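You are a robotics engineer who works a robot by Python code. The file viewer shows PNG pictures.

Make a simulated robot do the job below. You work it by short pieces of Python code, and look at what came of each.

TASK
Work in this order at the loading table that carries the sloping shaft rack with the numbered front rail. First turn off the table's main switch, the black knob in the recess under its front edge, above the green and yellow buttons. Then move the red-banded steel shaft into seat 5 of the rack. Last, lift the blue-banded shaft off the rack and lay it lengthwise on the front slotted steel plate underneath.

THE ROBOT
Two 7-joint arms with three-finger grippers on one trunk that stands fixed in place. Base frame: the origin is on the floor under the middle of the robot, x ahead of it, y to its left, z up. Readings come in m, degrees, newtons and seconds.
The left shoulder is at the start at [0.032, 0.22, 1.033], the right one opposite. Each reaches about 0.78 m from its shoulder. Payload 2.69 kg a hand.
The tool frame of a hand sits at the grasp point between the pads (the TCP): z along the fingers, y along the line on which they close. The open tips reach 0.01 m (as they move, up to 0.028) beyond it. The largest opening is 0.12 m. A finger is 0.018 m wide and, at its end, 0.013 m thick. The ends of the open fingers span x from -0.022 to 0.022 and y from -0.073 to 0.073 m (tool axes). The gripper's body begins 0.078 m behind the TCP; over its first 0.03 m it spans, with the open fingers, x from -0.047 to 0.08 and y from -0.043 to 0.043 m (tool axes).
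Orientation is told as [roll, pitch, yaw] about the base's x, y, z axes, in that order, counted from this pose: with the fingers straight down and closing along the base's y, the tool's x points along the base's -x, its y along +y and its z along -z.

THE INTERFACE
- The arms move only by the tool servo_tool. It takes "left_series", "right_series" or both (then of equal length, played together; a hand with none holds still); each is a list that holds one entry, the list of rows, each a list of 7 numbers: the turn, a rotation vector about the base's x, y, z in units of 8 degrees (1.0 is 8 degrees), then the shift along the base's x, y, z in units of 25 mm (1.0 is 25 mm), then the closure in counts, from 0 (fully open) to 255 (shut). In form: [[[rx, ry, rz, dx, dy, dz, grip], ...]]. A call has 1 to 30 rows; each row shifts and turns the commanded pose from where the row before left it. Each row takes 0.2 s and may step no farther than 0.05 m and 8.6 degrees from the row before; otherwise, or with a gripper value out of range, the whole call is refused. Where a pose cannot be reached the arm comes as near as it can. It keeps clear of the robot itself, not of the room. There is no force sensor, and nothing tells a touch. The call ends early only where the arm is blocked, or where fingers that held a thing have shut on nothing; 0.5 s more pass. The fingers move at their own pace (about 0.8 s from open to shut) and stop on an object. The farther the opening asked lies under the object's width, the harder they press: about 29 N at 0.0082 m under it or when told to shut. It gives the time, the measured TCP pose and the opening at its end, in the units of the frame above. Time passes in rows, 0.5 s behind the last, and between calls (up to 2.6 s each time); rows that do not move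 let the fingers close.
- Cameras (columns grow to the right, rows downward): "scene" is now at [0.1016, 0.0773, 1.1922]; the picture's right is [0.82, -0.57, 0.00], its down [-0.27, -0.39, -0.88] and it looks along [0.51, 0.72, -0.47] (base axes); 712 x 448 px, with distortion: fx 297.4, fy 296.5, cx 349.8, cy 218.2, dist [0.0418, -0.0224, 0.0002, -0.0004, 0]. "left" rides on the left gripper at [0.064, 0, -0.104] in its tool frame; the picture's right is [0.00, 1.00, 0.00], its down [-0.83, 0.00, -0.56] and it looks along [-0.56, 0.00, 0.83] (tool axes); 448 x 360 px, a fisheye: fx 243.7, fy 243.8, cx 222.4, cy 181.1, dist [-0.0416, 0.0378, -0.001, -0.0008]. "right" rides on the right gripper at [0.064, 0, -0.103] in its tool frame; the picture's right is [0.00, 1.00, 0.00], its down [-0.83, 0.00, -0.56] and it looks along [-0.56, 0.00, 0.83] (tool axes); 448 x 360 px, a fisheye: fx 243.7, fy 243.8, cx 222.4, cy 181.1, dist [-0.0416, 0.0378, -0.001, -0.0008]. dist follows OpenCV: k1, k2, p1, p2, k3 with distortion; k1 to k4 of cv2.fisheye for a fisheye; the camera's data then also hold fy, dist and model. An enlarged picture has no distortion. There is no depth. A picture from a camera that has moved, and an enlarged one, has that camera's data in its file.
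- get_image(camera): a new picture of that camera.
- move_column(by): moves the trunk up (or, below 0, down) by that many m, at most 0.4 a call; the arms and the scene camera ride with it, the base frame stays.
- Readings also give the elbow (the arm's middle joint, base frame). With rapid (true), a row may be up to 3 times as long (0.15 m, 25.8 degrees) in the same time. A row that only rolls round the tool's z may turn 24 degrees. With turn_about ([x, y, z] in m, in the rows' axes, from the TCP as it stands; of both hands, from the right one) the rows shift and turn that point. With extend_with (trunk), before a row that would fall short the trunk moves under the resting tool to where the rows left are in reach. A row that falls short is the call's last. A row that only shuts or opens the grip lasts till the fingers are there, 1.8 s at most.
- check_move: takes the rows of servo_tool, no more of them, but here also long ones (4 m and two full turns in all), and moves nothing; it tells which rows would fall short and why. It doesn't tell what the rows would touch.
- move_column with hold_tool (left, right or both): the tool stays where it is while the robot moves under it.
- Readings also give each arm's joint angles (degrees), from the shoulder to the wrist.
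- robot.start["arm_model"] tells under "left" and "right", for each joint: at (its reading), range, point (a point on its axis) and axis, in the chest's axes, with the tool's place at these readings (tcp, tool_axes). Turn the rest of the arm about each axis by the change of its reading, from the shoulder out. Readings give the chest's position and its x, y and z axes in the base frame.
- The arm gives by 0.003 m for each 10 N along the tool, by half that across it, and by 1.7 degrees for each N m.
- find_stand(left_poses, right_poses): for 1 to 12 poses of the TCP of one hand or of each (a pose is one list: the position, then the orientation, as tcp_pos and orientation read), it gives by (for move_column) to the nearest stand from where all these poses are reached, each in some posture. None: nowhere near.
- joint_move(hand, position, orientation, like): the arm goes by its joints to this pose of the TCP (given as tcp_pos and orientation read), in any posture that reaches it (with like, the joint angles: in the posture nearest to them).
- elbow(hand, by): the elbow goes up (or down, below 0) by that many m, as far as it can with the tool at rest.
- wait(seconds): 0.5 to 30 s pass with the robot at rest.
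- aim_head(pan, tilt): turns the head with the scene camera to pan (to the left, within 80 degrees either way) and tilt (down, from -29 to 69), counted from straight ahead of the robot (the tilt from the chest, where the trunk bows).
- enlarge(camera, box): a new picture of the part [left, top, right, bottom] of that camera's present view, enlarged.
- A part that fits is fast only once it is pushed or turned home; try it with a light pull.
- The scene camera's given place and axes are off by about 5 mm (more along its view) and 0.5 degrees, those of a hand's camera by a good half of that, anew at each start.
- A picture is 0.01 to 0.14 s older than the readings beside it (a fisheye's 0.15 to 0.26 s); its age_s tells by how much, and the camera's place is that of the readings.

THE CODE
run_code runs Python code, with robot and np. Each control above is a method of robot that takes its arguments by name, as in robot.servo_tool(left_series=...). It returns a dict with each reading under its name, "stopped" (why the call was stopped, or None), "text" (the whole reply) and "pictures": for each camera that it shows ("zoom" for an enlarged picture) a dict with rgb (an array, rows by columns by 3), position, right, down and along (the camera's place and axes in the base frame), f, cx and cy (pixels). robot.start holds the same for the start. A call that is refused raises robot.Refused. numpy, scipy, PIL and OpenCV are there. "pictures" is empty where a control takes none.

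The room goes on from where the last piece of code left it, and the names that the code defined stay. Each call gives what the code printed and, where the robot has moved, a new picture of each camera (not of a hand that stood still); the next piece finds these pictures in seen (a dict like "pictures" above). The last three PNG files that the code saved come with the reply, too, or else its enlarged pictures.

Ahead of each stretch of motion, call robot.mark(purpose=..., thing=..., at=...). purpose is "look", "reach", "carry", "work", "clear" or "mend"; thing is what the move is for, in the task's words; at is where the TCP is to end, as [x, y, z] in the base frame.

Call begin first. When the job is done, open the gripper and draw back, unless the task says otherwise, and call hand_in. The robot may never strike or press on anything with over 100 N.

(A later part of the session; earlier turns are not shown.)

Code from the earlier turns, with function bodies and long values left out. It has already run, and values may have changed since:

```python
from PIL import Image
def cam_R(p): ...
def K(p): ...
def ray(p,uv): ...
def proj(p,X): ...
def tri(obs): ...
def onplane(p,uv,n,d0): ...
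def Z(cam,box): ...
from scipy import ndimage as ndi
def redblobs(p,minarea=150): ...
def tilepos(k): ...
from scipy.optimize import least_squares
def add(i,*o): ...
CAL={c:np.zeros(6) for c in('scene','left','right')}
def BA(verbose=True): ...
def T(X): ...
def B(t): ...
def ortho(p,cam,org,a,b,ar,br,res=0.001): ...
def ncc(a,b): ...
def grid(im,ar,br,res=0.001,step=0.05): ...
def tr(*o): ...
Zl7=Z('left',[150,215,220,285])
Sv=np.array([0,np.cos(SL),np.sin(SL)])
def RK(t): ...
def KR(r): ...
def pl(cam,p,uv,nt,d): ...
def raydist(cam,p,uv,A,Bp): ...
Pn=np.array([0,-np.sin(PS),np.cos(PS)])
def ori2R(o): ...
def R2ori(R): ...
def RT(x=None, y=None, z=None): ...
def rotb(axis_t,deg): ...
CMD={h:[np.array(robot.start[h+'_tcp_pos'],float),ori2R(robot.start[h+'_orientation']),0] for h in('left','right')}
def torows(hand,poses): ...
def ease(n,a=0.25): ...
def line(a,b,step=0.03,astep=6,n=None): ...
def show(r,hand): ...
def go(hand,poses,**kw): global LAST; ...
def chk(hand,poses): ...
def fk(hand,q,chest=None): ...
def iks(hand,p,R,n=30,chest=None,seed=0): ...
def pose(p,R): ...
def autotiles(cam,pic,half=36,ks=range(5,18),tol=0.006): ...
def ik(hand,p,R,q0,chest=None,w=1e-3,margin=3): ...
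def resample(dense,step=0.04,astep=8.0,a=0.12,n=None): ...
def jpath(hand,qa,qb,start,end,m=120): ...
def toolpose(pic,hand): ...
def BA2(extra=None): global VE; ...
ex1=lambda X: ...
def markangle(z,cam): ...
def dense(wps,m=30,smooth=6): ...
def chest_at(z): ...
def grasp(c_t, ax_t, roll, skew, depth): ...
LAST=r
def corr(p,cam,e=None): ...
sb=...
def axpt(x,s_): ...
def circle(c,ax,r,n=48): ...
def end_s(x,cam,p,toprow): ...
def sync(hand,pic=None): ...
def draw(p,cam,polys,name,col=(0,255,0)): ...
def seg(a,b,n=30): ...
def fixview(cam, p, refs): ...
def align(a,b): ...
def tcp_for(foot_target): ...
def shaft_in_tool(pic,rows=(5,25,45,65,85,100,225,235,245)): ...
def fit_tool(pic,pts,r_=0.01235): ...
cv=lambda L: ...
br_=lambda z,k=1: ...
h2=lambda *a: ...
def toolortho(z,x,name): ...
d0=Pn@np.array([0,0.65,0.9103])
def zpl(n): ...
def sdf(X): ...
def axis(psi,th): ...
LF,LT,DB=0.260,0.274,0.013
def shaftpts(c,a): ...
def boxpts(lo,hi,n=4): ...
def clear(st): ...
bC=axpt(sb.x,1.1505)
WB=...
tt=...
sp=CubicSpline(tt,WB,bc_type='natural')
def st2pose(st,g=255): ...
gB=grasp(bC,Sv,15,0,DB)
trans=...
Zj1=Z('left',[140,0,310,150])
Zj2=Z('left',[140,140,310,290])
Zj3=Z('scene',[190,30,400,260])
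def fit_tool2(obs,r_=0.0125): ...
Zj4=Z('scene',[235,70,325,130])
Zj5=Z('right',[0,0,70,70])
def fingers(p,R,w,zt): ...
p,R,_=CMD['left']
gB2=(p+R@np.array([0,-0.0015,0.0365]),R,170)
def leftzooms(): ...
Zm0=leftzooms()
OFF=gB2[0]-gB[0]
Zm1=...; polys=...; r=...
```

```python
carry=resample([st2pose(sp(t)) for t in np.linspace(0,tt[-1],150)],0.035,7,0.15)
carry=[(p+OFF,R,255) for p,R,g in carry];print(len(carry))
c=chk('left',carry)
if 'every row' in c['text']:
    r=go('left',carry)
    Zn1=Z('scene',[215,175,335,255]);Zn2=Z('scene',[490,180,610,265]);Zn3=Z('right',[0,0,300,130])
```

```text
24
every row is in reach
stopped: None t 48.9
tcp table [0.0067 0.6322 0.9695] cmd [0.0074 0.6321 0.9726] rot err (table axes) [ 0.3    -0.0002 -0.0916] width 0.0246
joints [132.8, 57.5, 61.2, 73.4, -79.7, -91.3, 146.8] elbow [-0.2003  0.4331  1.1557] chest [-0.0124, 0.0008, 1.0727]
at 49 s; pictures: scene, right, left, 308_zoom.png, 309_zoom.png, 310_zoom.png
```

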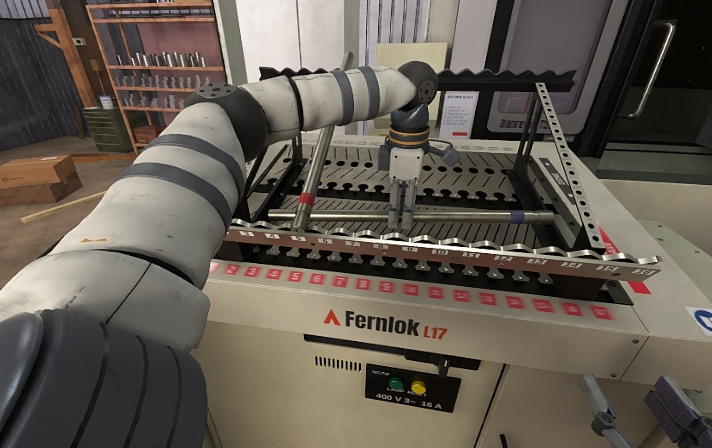

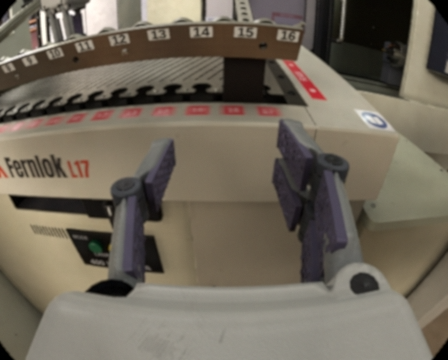

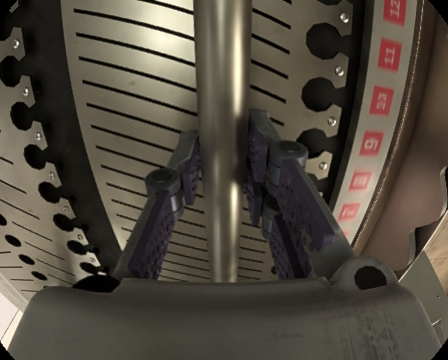

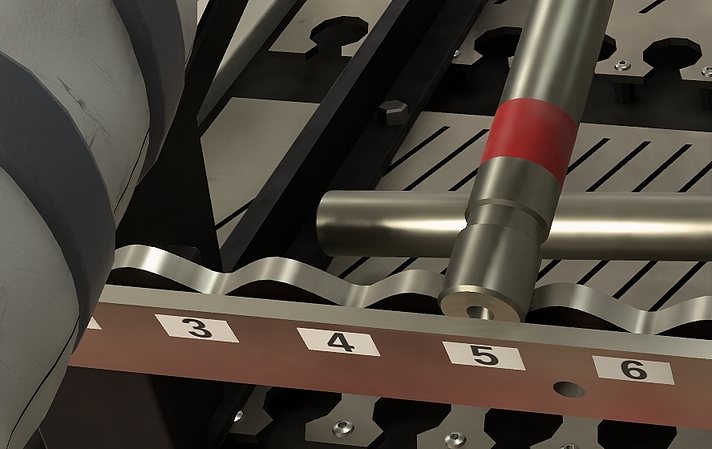

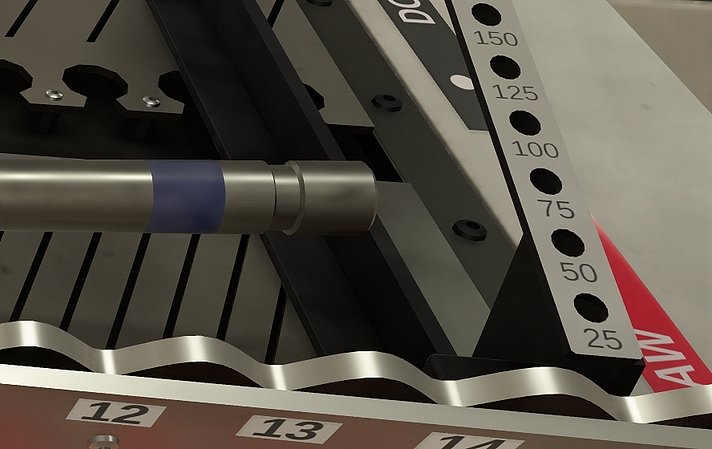

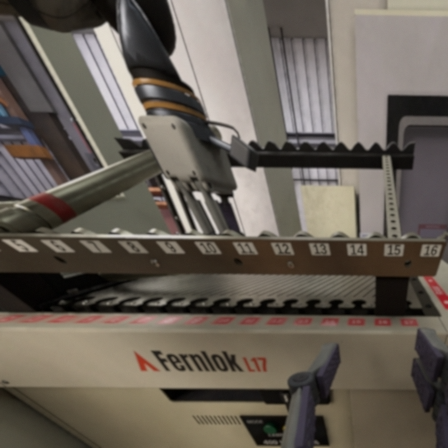

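```python
fixview('scene',Zn1,[('L5',(484,355)),('h25',(590,307),Zn2),('h50',(568,243),Zn2),('h100',(525,122),Zn2),('h150',(486,14),Zn2)])
Zm4=leftzooms();Zn4=Z('scene',[350,170,460,245])
def edges_v(z,x,y0,y1):
    g=ndi.gaussian_filter(z['rgb'].astype(float).mean(2),1)[y0:y1,x];d=np.abs(np.gradient(g));return y0+int(np.argmax(d))
e5=[('scene',Zn1,x) for x in[(335,191),(400,191),(460,192),(600,194),(705,195),(335,256),(400,257),(600,260),(705,262)]]+[('scene',Zn2,x) for x in[(5,159),(100,159),(190,160),(255,160),(355,161),(5,231),(100,232),(190,233),(255,234),(355,234)]]
def raydist_t(cam,p,uv,a,b):
    q=corr(p,cam);d=ray(q,uv);a=B(a);b=B(b);n=np.cross(d,b-a);n/=np.linalg.norm(n);return abs((a-q['position'])@n)
p=np.array(LAST['left_tcp_pos']);R=ori2R(LAST['left_orientation']);print('tcp',T(p),'pic',T(toolpose(Zm4[0],'left')[0]))
nC=T(p+R[:,2]*0.014)[1]
s5=least_squares(lambda x:[raydist_t(*e,[-0.27,nC+0.002,x[0]],[0.27,nC-0.002,x[1]])-x[2] for e in e5],[0.94,0.97,0.0124],x_scale=.001);print(s5.x,np.round(s5.fun*1000,1),'tilt',np.degrees(np.arctan((s5.x[1]-s5.x[0])/0.54)))
def endu(z,cam,A,Bq,col,side):
    ax=(Bq-A)/np.linalg.norm(Bq-A);us=np.arange(0.24,0.30,0.0003)*side
    f=lambda u_:proj(corr(z,cam),B(circle(A+ax*(u_-A[0])/ax[0],ax,0.0124)))[:,0]
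    return us[np.argmin([abs((f(u_).max() if side>0 else f(u_).min())-col) for u_ in us])]
A5,B5=np.array([-0.27,nC+0.002,s5.x[0]]),np.array([0.27,nC-0.002,s5.x[1]])
print('ends (full diameter)',endu(Zn1,'scene',A5,B5,317,-1),endu(Zn2,'scene',A5,B5,378,1))
Image.fromarray(np.vstack([np.hstack([Zm1[i]['rgb'],Zm4[i]['rgb']]) for i in (0,1)])).save('d0.png');Image.fromarray(Zn4['rgb']).save('d1.png');Zn5=Z('left',[240,0,420,200]);Image.fromarray(Zn5['rgb']).save('d2.png')
```

```text
view scene [-0.0177  0.001  -0.0106] [-0.0001 -0.0001 -0.0006] res 1.0
tcp [0.0067 0.6322 0.9695] pic [0.0092 0.6319 0.9703]
[0.9322 0.978  0.0123] [ 0.1  0.3  0.  -0.5 -0.6 -0.3 -0.2 -0.1  0.1  0.1  0.3  0.1  0.2  0.
  0.3  0.2  0.1  0.2 -0.3] tilt 4.844176618505095
ends (full diameter) -0.2621999999999996 0.2636999999999996
at 49 s; pictures: d0.png, d1.png, d2.png
```

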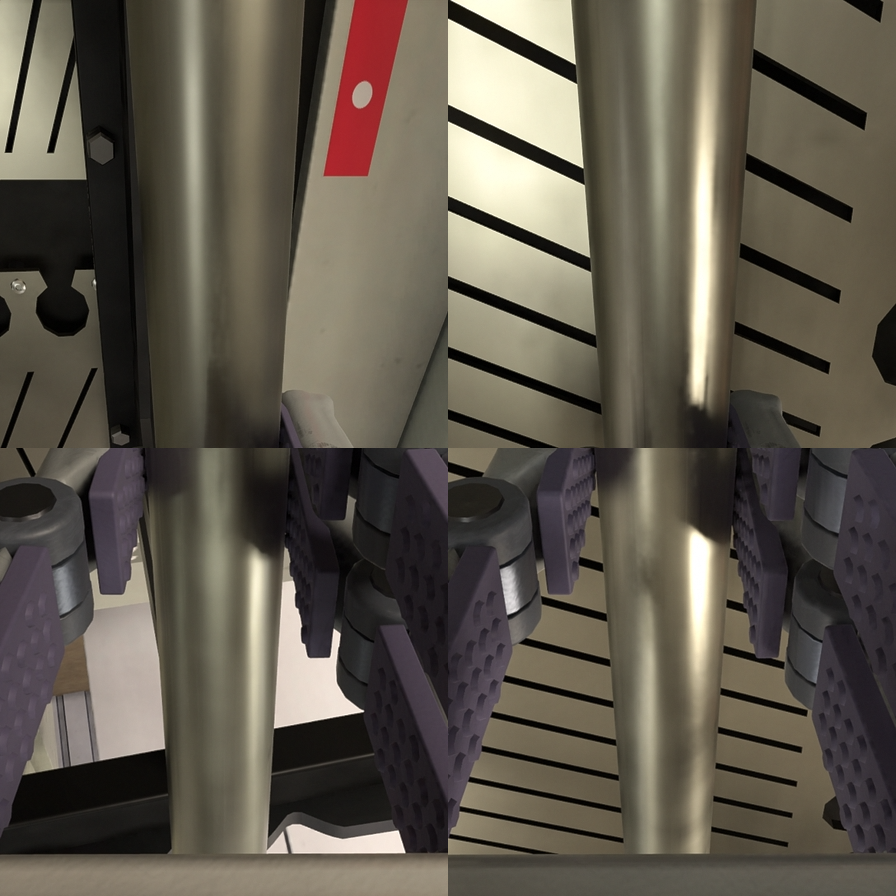

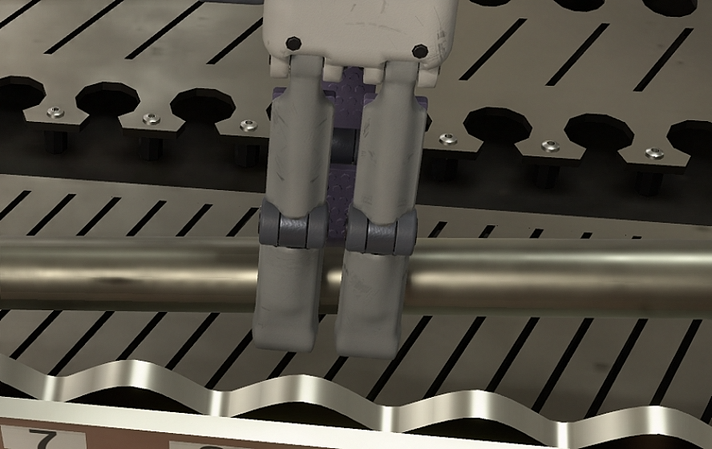

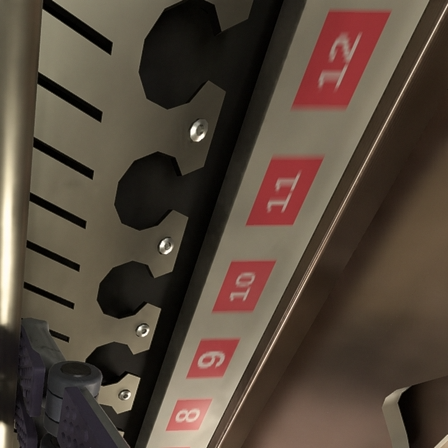

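```python
def ray2d(cam,p,uv):
    q=corr(p,cam);return T(q['position'])[1:],T(ray(q,uv))[1:]
def x2d(a,b):
    t=np.linalg.solve(np.c_[a[1],-b[1]],b[0]-a[0]);return a[0]+t[0]*a[1]
print('ledge top edge',x2d(ray2d('left',Zn5,(350,222)),ray2d('left',Zl7,(213,213))))
o,d=ray2d('left',Zn5,(322,222));t=(0.9195-Sv[1:]@o)/(Sv[1:]@d);print('ledge lower edge',o+t*d)
print('shaft in tool',fit_tool2([(Zm4[0],[(124,5),(305,5),(138,220),(294,220),(156,440),(282,380)]),(Zm4[1],[(152,130),(279,150),(164,250),(272,250),(176,400),(262,400)])]))
print('screw row',pl('left',Zn5,[(199,130),(166,246),(142,330),(124,395)],Pn,d0+0.002))
p,R,_=CMD['left'];cS=p+R[:,2]*0.0145
Rd=rotb([0,1,0],4.3)@R
def at(dl,R_): return (cS+B(dl)-R_[:,2]*0.0145,R_,255)
w1=at([0.002,-0.034,-0.020],Rd);w2=at([0.002,-0.035,-0.039],Rd)
ps=resample(dense([tuple(CMD['left']),w1,w2],smooth=10),0.009,2,0.3);print(len(ps))
c=chk('left',ps)
if 'every row' in c['text']:
    r=go('left',ps)
    Zo1=Z('right',[0,45,130,135]);Zo2=Z('right',[150,40,260,120]);Zo3=Z('left',[150,0,380,230])
```

```text
ledge top edge [0.5391 0.9671]
ledge lower edge [0.5419 0.9619]
shaft in tool (array([-0.0012,  0.0131]), array([-0.3961, -4.4505]), np.float64(0.0006))
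screw row [[ 0.0933  0.5567  0.896 ]
 [ 0.0524  0.557   0.8961]
 [ 0.0121  0.5574  0.8962]
 [-0.0287  0.5574  0.8962]]
10
every row is in reach
stopped: None t 51.2
tcp table [0.011  0.5981 0.9347] cmd [0.0104 0.5971 0.9335] rot err (table axes) [0.9969 0.1018 0.1325] width 0.0246
joints [132.5, 58.7, 57.7, 85.2, -82.2, -89.5, 156.7] elbow [-0.2116  0.4349  1.1539] chest [-0.012, 0.0019, 1.0729]
at 51 s; pictures: scene, left, 318_zoom.png, 319_zoom.png, 320_zoom.png
```

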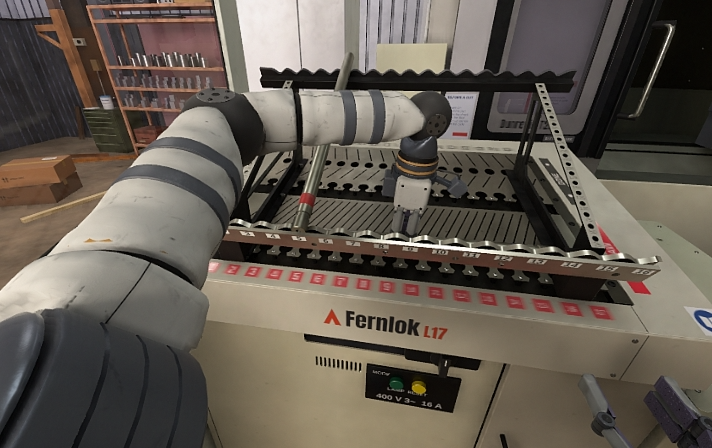

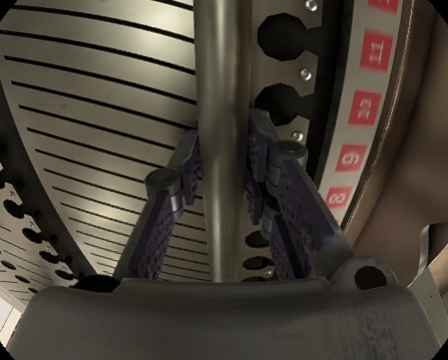

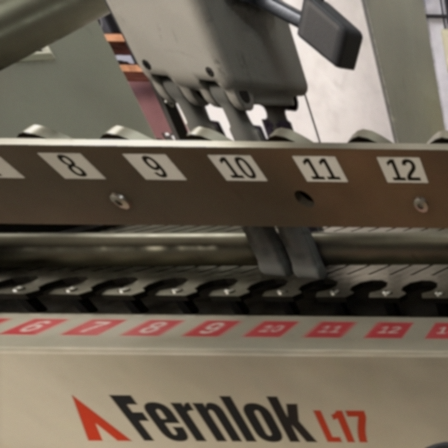

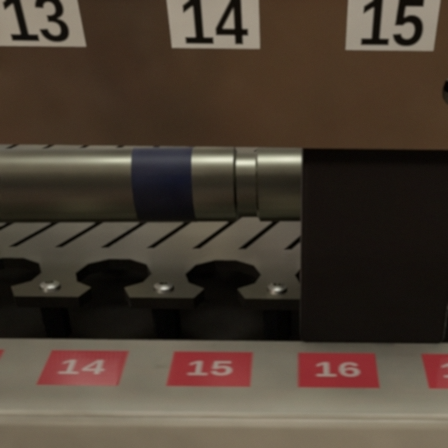

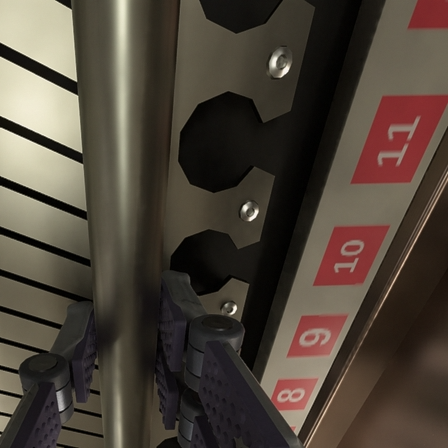

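```python
fixview('right',Zo2,[('t14',(83,368)),('t15',(210,369)),('t16',(338,370)),('L8',(71,166),Zo1),('L9',(154,167),Zo1),('t8',(150,327),Zo1),('t10',(272,329),Zo1),('t12',(390,331),Zo1)])
for n_ in (0.598,0.601):
    print(n_,'right: groove/band',pl('right',Zo2,[(258,183),(236,183),(192,183),(132,183)],[0,1,0],n_-0.0123)[:,0],'top,bottom',pl('right',Zo2,[(280,149),(280,221)],[0,1,0],n_)[:,2],'left',pl('right',Zo1,[(20,232),(20,266)],[0,1,0],n_).ravel(),'plate',zpl(n_))
Zo4=Z('scene',[215,215,335,285]);Zo5=Z('scene',[490,215,610,295]);Zo6=Z('right',[0,60,60,120])
```

```text
view right [-0.0308  0.1097  0.1007] [ 0.0016  0.0009 -0.    ] res 2.3
0.598 right: groove/band [0.2464 0.2384 0.2225 0.2007] top,bottom [0.9368 0.9125] left [-0.2072  0.598   0.9309 -0.2278  0.598   0.9058] plate 0.9012581747055485
0.601 right: groove/band [0.2463 0.2382 0.2221 0.2002] top,bottom [0.9365 0.9121] left [-0.2111  0.601   0.9306 -0.2319  0.601   0.9053] plate 0.9017682800109976
at 51 s; pictures: 322_zoom.png, 323_zoom.png, 324_zoom.png
```

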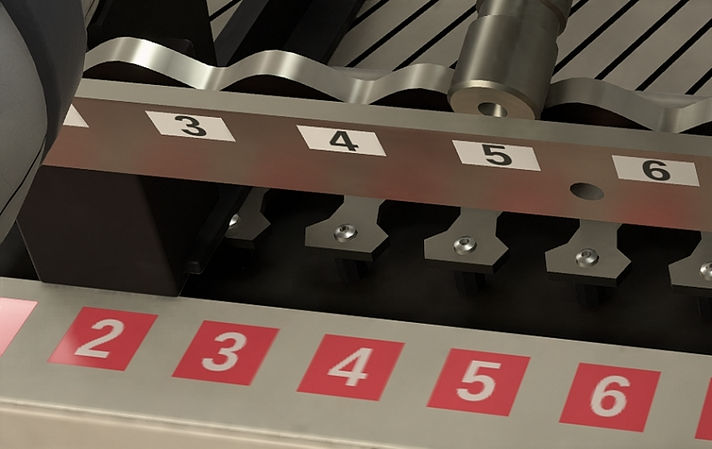

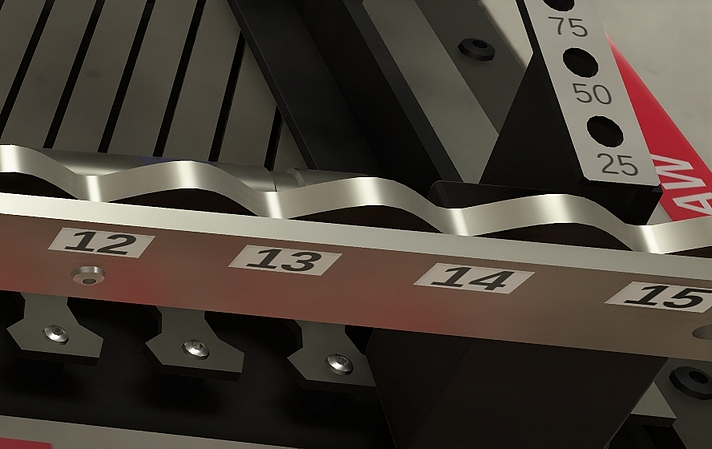

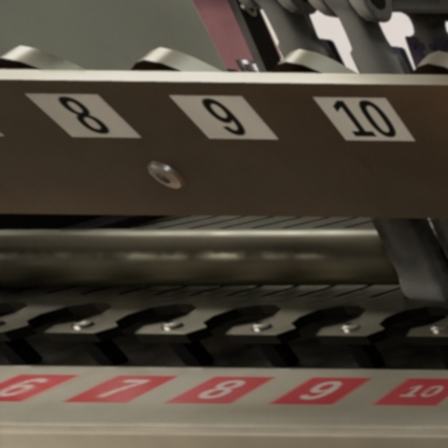

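```python
def shaft_state(n_=0.599):
    a=Z('right',[0,45,130,135]);b=Z('right',[150,40,260,120]);c=Z('left',[150,0,380,230]);return a,b,c
p,R,_=CMD['left'];w=(p+np.array([0,0,0.0025]),R,209)
r=go('left',[w,w,w,w])
Zp1,Zp2,Zp3=shaft_state()
```

```text
stopped: None t 52.4
tcp table [0.0097 0.5978 0.9369] cmd [0.0104 0.5971 0.936 ] rot err (table axes) [ 0.1994  0.3    -0.0071] width 0.0246
joints [132.9, 58.3, 57.5, 84.5, -81.3, -90.0, 156.2] elbow [-0.2076  0.4373  1.1552] chest [-0.0117, 0.0015, 1.0726]
at 52 s; pictures: scene, right, 326_zoom.png, 327_zoom.png, 328_zoom.png
```

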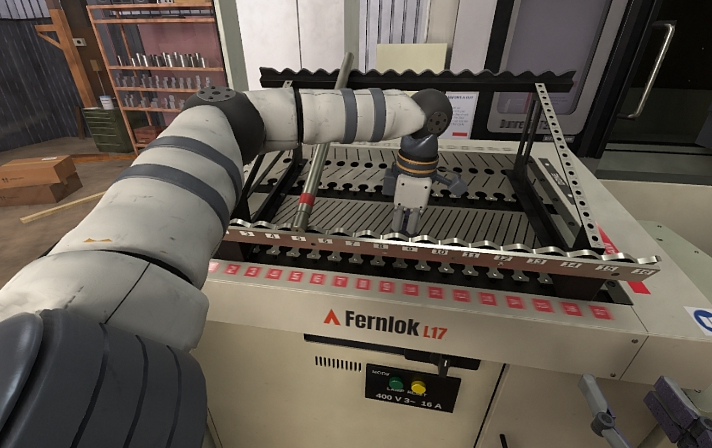

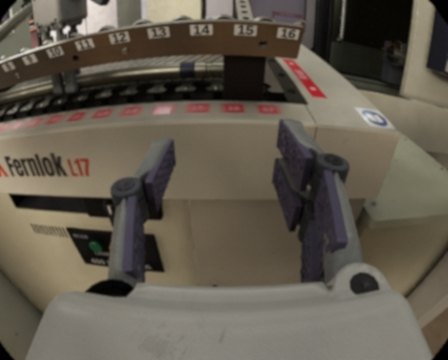

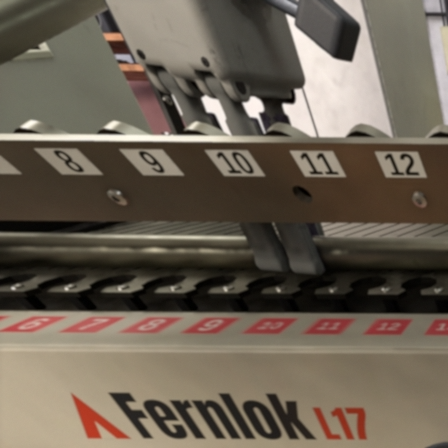

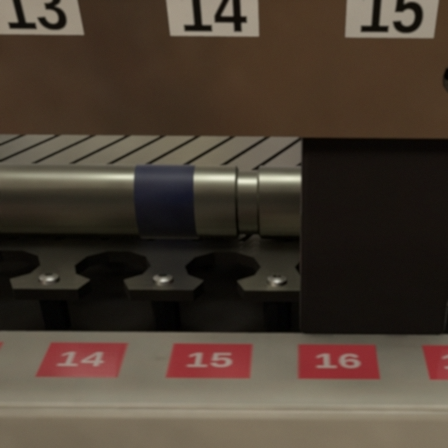

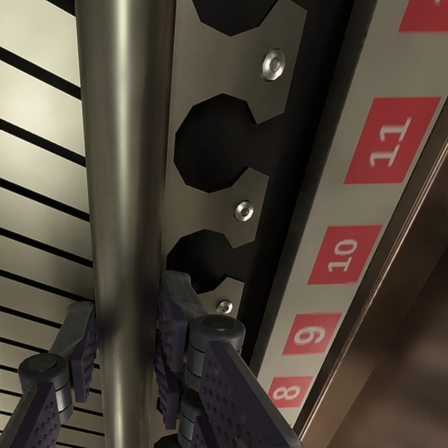

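```python
fixview('right',Zp2,[('t14',(82,359)),('t15',(209,361)),('t16',(338,361.5)),('L8',(68,161),Zp1),('L9',(151,162),Zp1),('t8',(149,325),Zp1),('t10',(271,326),Zp1),('t12',(390,327),Zp1)])
n_=0.599
print('groove/band',pl('right',Zp2,[(259,200),(238,200),(194,200),(135,200)],[0,1,0],n_-0.0123)[:,0],'top,bottom',pl('right',Zp2,[(280,168),(280,239)],[0,1,0],n_)[:,2],'left top',pl('right',Zp1,[(20,234),(220,235),(430,237)],[0,1,0],n_).ravel(),'plate',zpl(n_))
p,R,_=CMD['left'];pm=np.array(LAST['left_tcp_pos']);Rm=ori2R(LAST['left_orientation'])
def handpts(p,R,w):
    h=w/2;tips=[[x,s_*(h+y),z] for s_,xs in((1,(-0.022,0.022)),(-1,(-0.009,0.009))) for x in xs for y,z in((0,0.030),(0.009,0.030),(0.012,0.026))]
    out=[[x,h+y,z] for x in(-0.023,0.023) for y,z in((0.012,0.02),(0.0125,-0.012),(0.018,-0.018),(0.0195,-0.022),(0.018,-0.027),(0.016,-0.035),(0.0165,-0.045),(0.017,-0.06))]+[[x,0.044,z] for x in(-0.047,0.05) for z in(-0.075,-0.09)]
    A=T(p+np.array(tips)@R.T);O=T(p+np.array(out)@R.T);d=sdf(O)
    hh=A[:,2]-zpl(A[:,1]);return 'down tips',hh[:6].min().round(4),hh[[0,3]].round(4),'up tip',hh[6:].min().round(4),'pad n',A[[0,3],1].mean().round(4),'ledge',min(d['ledge'].min(),d['rail'].min()).round(4)
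print(handpts(pm,Rm,0.0246))
for lean in (0,4,8):
    for n_,z_ in((0.577,0.936),(0.578,0.939)):
        Rr=grasp([0,0,0],[-1,0,0],lean,0,0)[1];print(lean,n_,z_,handpts(B([0.01,n_,z_]),Rr,0.029))
```

```text
view right [-0.1788  0.0973  0.1629] [0.0016 0.0025 0.0009] res 1.9
groove/band [0.2469 0.2392 0.223  0.2013] top,bottom [0.9278 0.9032] left top [-0.2098  0.599   0.9274 -0.0499  0.599   0.9281  0.1189  0.599   0.9283] plate 0.9014282098073648
('down tips', np.float64(0.0041), array([0.0077, 0.0041]), 'up tip', np.float64(0.0037), 'pad n', np.float64(0.5894), 'ledge', np.float64(0.02))
0 0.577 0.936 ('down tips', np.float64(0.0108), array([0.0108, 0.0108]), 'up tip', np.float64(0.0043), 'pad n', np.float64(0.5625), 'ledge', np.float64(0.0009))
0 0.578 0.939 ('down tips', np.float64(0.0136), array([0.0136, 0.0136]), 'up tip', np.float64(0.0071), 'pad n', np.float64(0.5635), 'ledge', np.float64(0.001))
4 0.577 0.936 ('down tips', np.float64(0.0122), array([0.0122, 0.0122]), 'up tip', np.float64(0.0031), 'pad n', np.float64(0.5604), 'ledge', np.float64(0.0012))
4 0.578 0.939 ('down tips', np.float64(0.015), array([0.015, 0.015]), 'up tip', np.float64(0.0059), 'pad n', np.float64(0.5614), 'ledge', np.float64(0.0031))
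8 0.577 0.936 ('down tips', np.float64(0.0138), array([0.0138, 0.0138]), 'up tip', np.float64(0.0021), 'pad n', np.float64(0.5585), 'ledge', np.float64(0.0038))
8 0.578 0.939 ('down tips', np.float64(0.0166), array([0.0166, 0.0166]), 'up tip', np.float64(0.0049), 'pad n', np.float64(0.5595), 'ledge', np.float64(0.005))
at 52 s; pictures: none, as the robot has not moved
```

```python
Zq0=leftzooms()
p,R,_=CMD['left']
r=go('left',[(p,R,196)])
Zq1=leftzooms()
Image.fromarray(np.vstack([np.hstack([Zq0[i]['rgb'],Zq1[i]['rgb']]) for i in (0,1)])).save('d0.png')
```

```text
stopped: None t 53.3
tcp table [0.0106 0.5965 0.935 ] cmd [0.0104 0.5971 0.936 ] rot err (table axes) [0.3985 0.2007 0.1777] width 0.0286
joints [132.7, 58.3, 57.3, 84.7, -81.5, -89.5, 156.5] elbow [-0.2081  0.4385  1.1513] chest [-0.0128, -0.0001, 1.0718]
at 53 s; pictures: scene, left, d0.png
```

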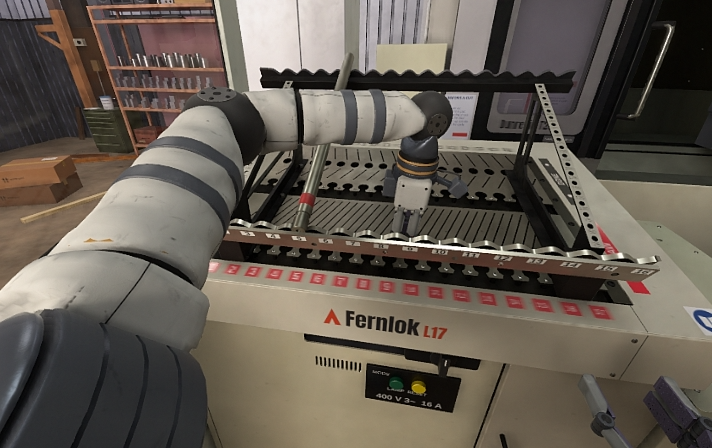

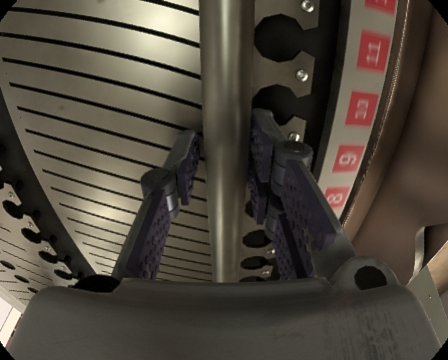

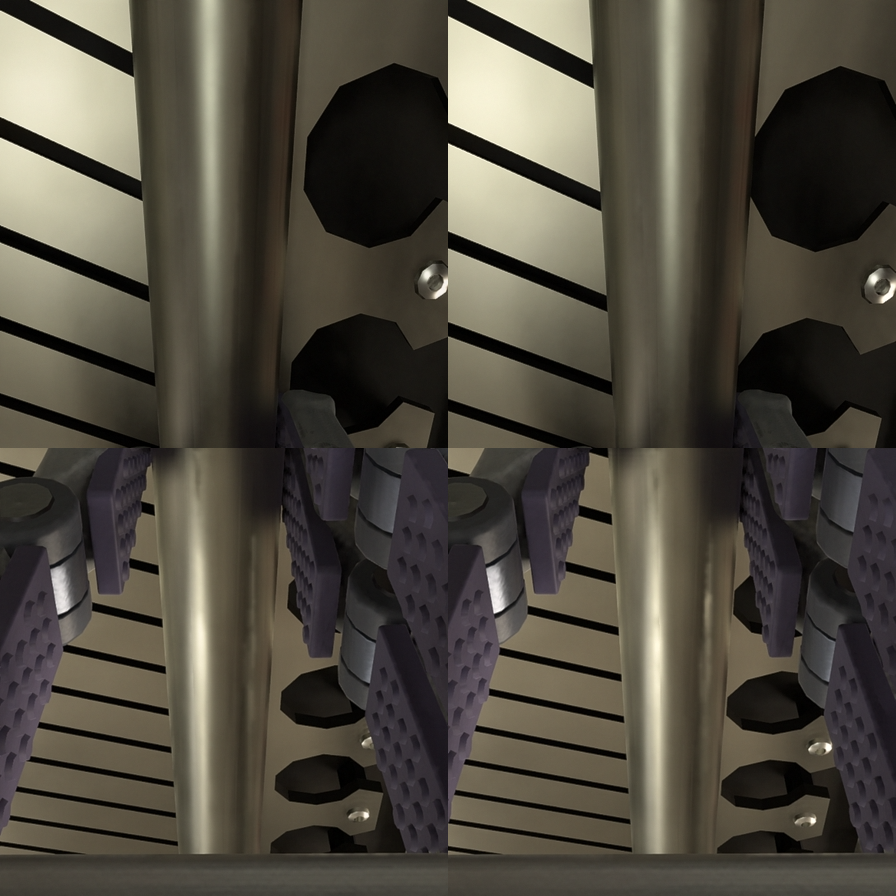

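```python
pm=(np.array(LAST['left_tcp_pos'])+toolpose(Zq1[0],'left')[0])/2;dOff=CMD['left'][0]-pm;print(T(pm),T(dOff))
R6=grasp([0,0,0],[-1,0,0],6.3,0,0)[1]
w=(B([T(pm)[0],0.5785,0.9380])+dOff,R6,196)
ps=line(CMD['left'],w,n=9)
for q_ in ps[::2]: print(handpts(q_[0]-dOff,q_[1],0.0286))
c=chk('left',ps)
if 'every row' in c['text']:
    robot.mark(purpose='carry',thing='blue-banded shaft',at=[float(x) for x in w[0]])
    r=go('left',ps)
    Zr_1,Zr_2,Zr_3=shaft_state()
```

```text
[0.0117 0.5965 0.9356] [-0.0013  0.0005  0.0004]
('down tips', np.float64(0.0037), array([0.0069, 0.0037]), 'up tip', np.float64(0.0026), 'pad n', np.float64(0.5852), 'ledge', np.float64(0.0167))
('down tips', np.float64(0.0064), array([0.0087, 0.0064]), 'up tip', np.float64(0.0028), 'pad n', np.float64(0.579), 'ledge', np.float64(0.013))
('down tips', np.float64(0.0097), array([0.0111, 0.0097]), 'up tip', np.float64(0.0033), 'pad n', np.float64(0.5716), 'ledge', np.float64(0.0089))
('down tips', np.float64(0.0132), array([0.0136, 0.0132]), 'up tip', np.float64(0.004), 'pad n', np.float64(0.5642), 'ledge', np.float64(0.0058))
('down tips', np.float64(0.0148), array([0.0148, 0.0148]), 'up tip', np.float64(0.0043), 'pad n', np.float64(0.561), 'ledge', np.float64(0.0047))
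every row is in reach
stopped: None t 56.2
tcp table [0.0106 0.5806 0.9361] cmd [0.0104 0.579  0.9384] rot err (table axes) [ 0.2002  0.2998 -0.0922] width 0.027
joints [130.0, 58.0, 59.1, 75.4, -68.8, -93.4, 148.3] elbow [-0.2003  0.4384  1.1483] chest [-0.0126, -0.0, 1.0718]
at 56 s; pictures: scene, right, left, 338_zoom.png, 339_zoom.png, 340_zoom.png
```

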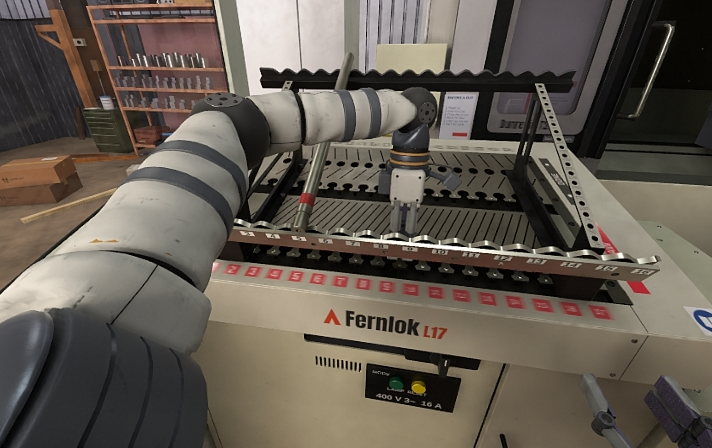

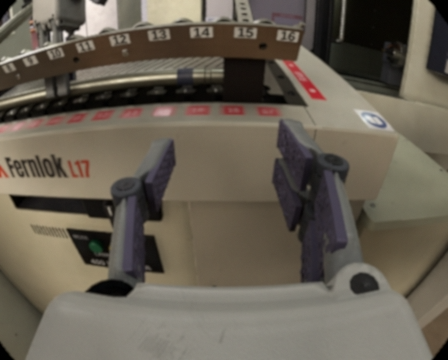

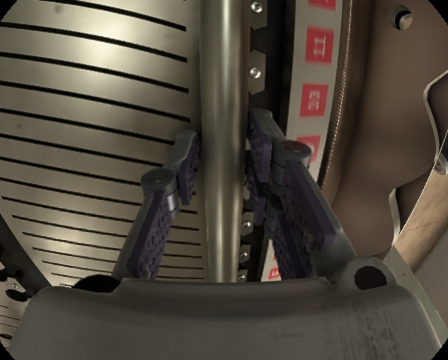

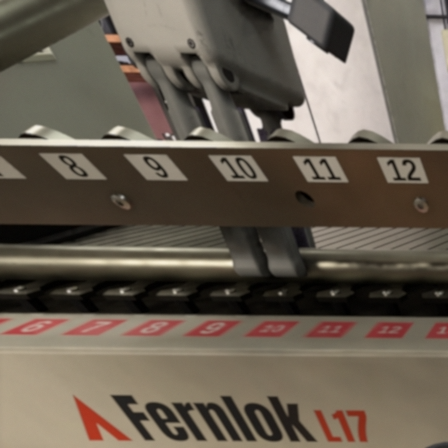

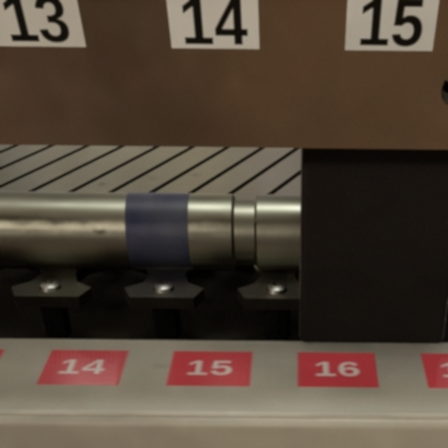

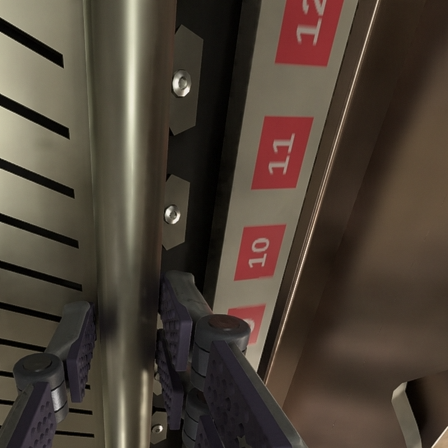

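```python
Zq2=leftzooms();Zq3=Z('left',[175,100,285,210])
Image.fromarray(np.vstack([np.hstack([Zq1[i]['rgb'],Zq2[i]['rgb']]) for i in (0,1)])).point(lambda v:min(255,255*(v/200)**0.6)).save('d0.png')
br_(Zq3,2).save('d1.png')
Zq4=Z('scene',[215,225,335,295]);Zq5=Z('scene',[490,235,610,305]);Image.fromarray(np.vstack([Zq4['rgb'],Zq5['rgb']])).point(lambda v:min(255,255*(v/200)**0.6)).save('d2.png')
```

```text
at 56 s; pictures: d0.png, d1.png, d2.png
```

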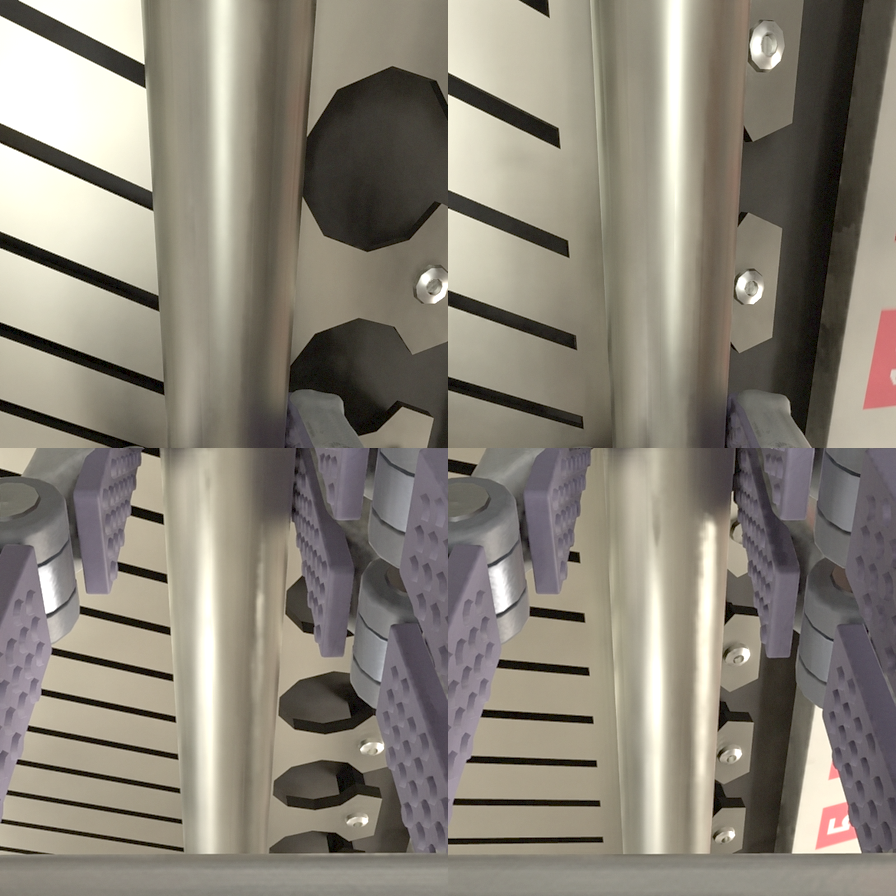

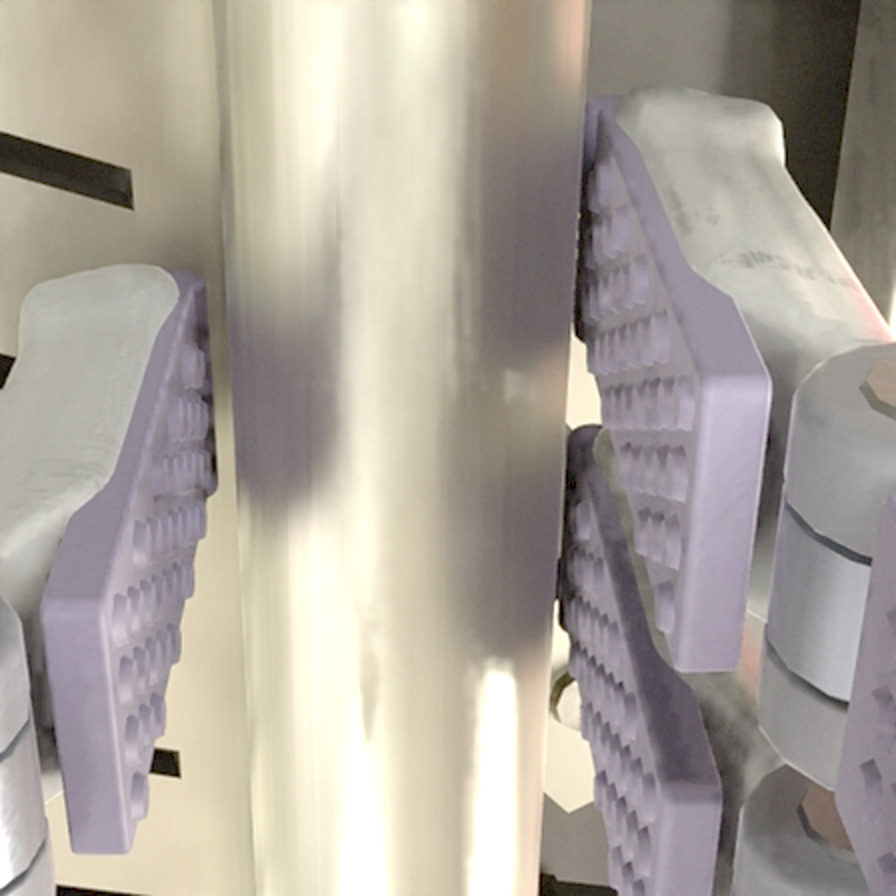

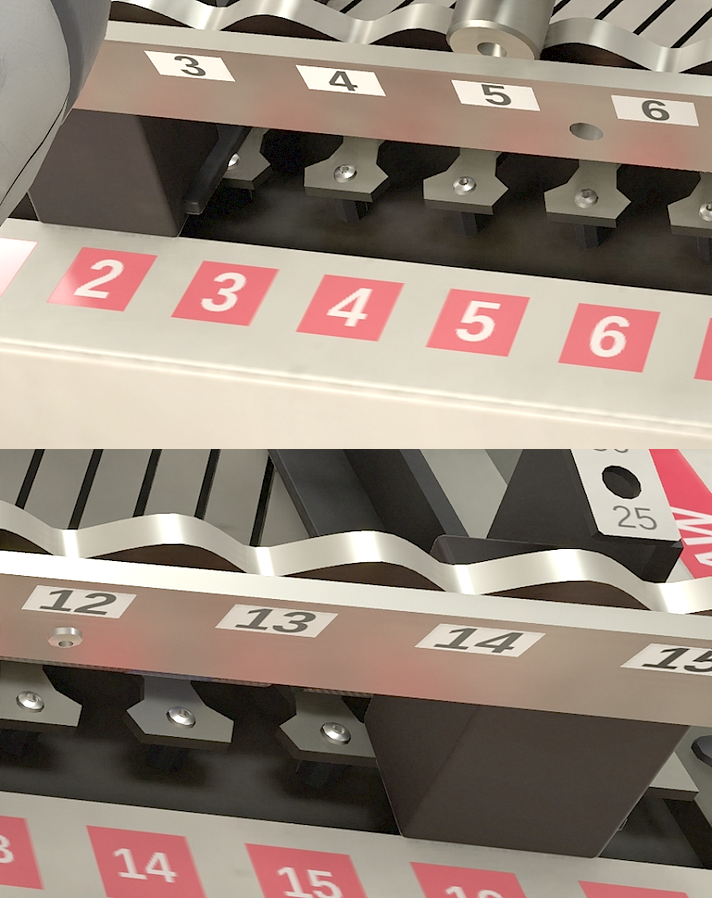

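```python
o,d=ray2d('scene',Zq5,(330,692-449));ns=np.arange(0.56,0.60,0.0002)
dist=[abs(np.cross(d/np.linalg.norm(d),np.array([n_,zpl(n_)+0.0126])-o)-0.0124) for n_ in ns];print('right end centre n',ns[np.argmin(dist)],min(dist))
p,R,_=CMD['left']
robot.mark(purpose='clear',thing='blue-banded shaft',at=[float(x) for x in B([0.03,0.56,1.10])])
r=go('left',[(p,R,189)])
Zq6=leftzooms()
Image.fromarray(np.vstack([np.hstack([Zq2[i]['rgb'],Zq6[i]['rgb']]) for i in (0,1)])).save('d0.png')
```

```text
right end centre n 0.578999999999998 6.120851992765831e-05
stopped: None t 56.9
tcp table [0.0111 0.5811 0.9357] cmd [0.0104 0.579  0.9384] rot err (table axes) [ 0.2005  0.2997 -0.1921] width 0.0317
joints [129.9, 58.0, 59.1, 75.3, -68.8, -93.4, 148.1] elbow [-0.2029  0.4404  1.1462] chest [-0.0124, 0.0001, 1.0718]
at 57 s; pictures: scene, right, left, d0.png
```

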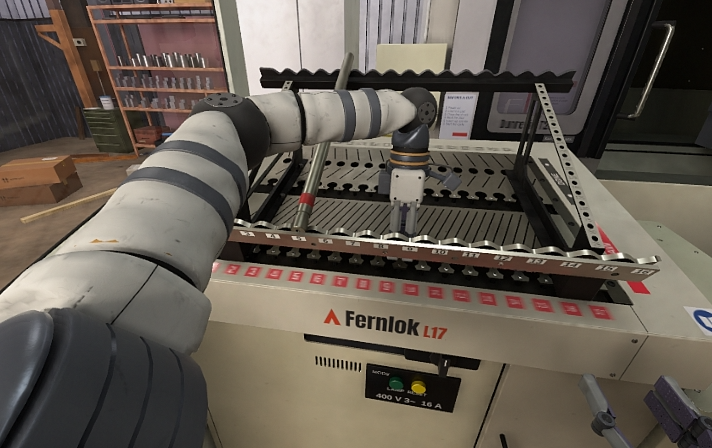

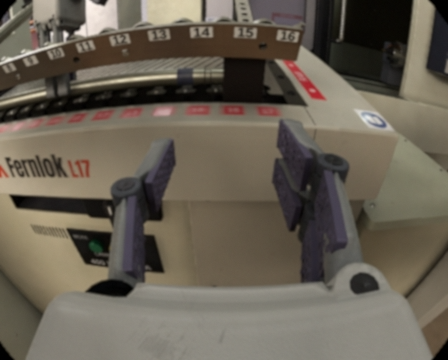

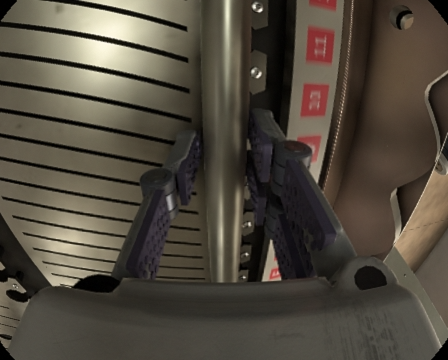

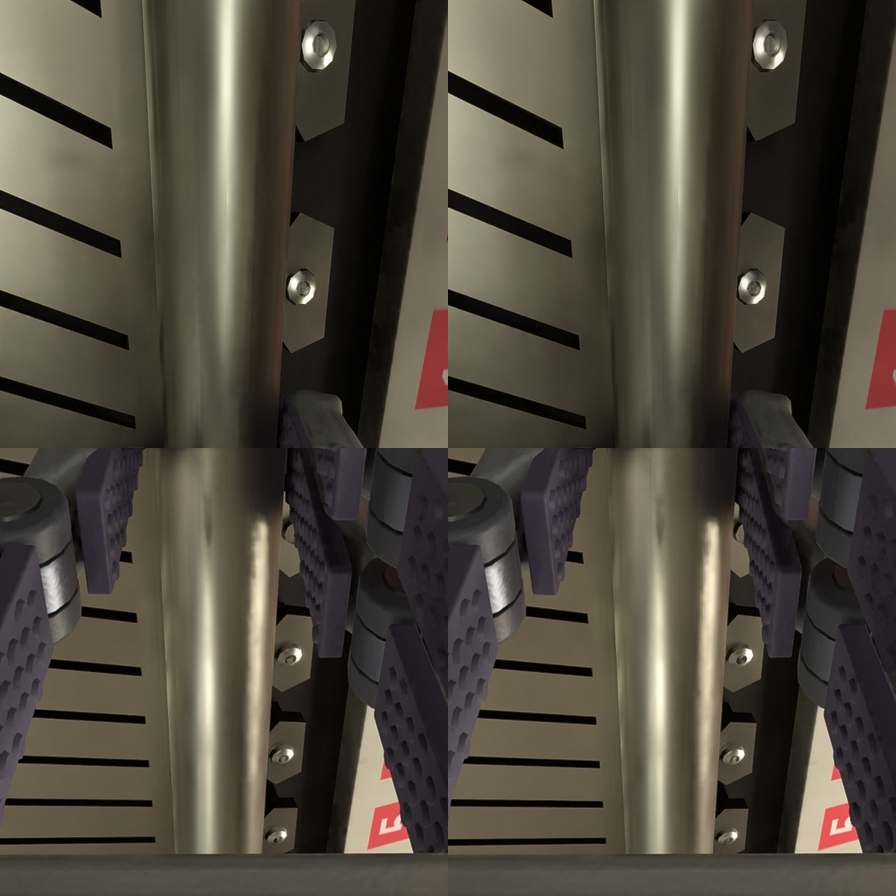

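```python
Zq7=Z('left',[175,100,285,210]);Zq8=Z('left',[260,110,380,260])
br_(Zq7,2).save('d0.png');br_(Zq8,2).save('d1.png')
pm=np.array(LAST['left_tcp_pos']);Rm=ori2R(LAST['left_orientation']);print(handpts(pm,Rm,0.0317))
p,R=toolpose(Zq8,'left');q=corr(Zq8,'left',CAL['left']);print(T(p),T(q['position']))
```

```text
('down tips', np.float64(0.0123), array([0.0125, 0.0123]), 'up tip', np.float64(0.0011), 'pad n', np.float64(0.5621), 'ledge', np.float64(0.0048))
[0.0117 0.5806 0.9359] [0.0723 0.5925 1.0387]
at 57 s; pictures: d0.png, d1.png
```

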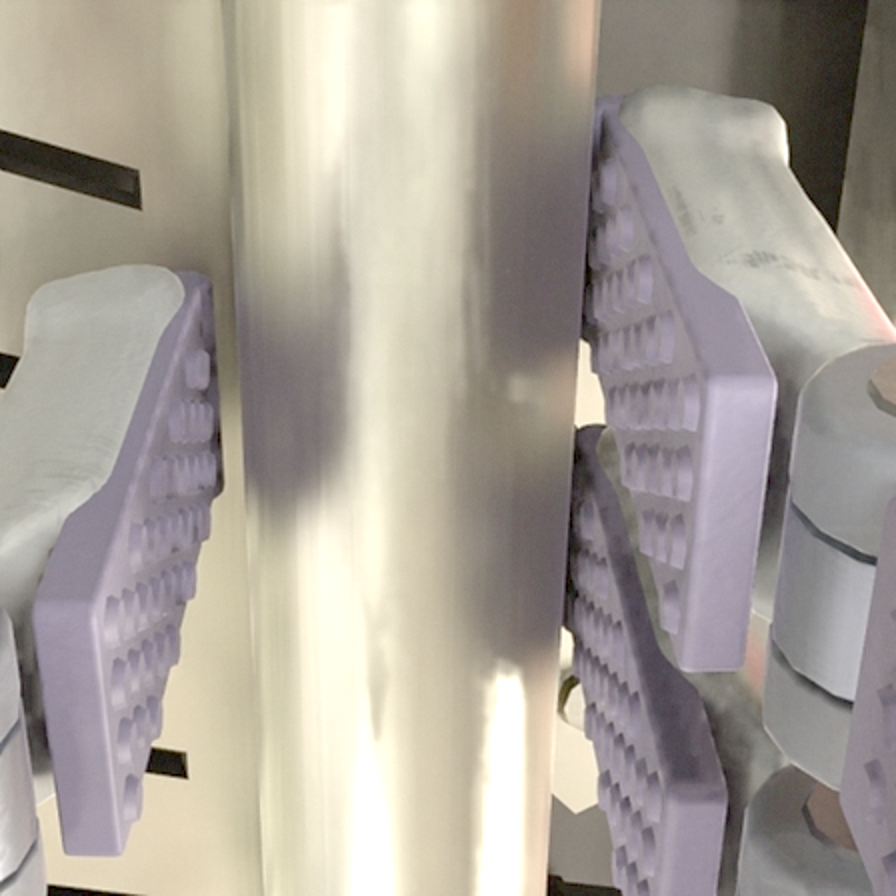

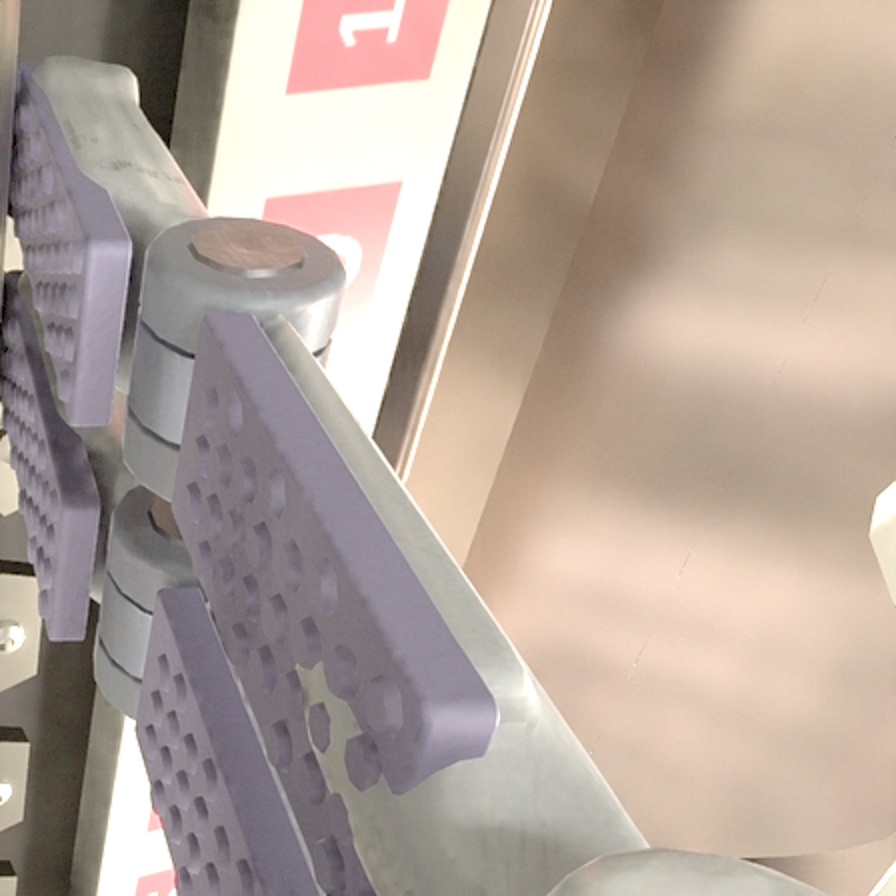

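```python
p,R,_=CMD['left']
r=go('left',[(p+B([0,-0.0003,0.0015]),R,189),(p+B([0,-0.0006,0.003]),R,189)])
Zq9=leftzooms();Zq10=Z('left',[175,100,285,210])
Image.fromarray(np.vstack([np.hstack([Zq6[i]['rgb'],Zq9[i]['rgb']]) for i in (0,1)])).save('d0.png');br_(Zq10,2).save('d1.png')
```

```text
stopped: None t 57.6
tcp table [0.0085 0.5797 0.9378] cmd [0.0104 0.5784 0.9414] rot err (table axes) [ 0.2002  0.2998 -0.0922] width 0.0317
joints [130.4, 58.2, 59.0, 75.5, -68.8, -93.8, 148.2] elbow [-0.2049  0.4411  1.1455] chest [-0.0123, 0.0002, 1.0718]
at 58 s; pictures: scene, right, d0.png, d1.png
```

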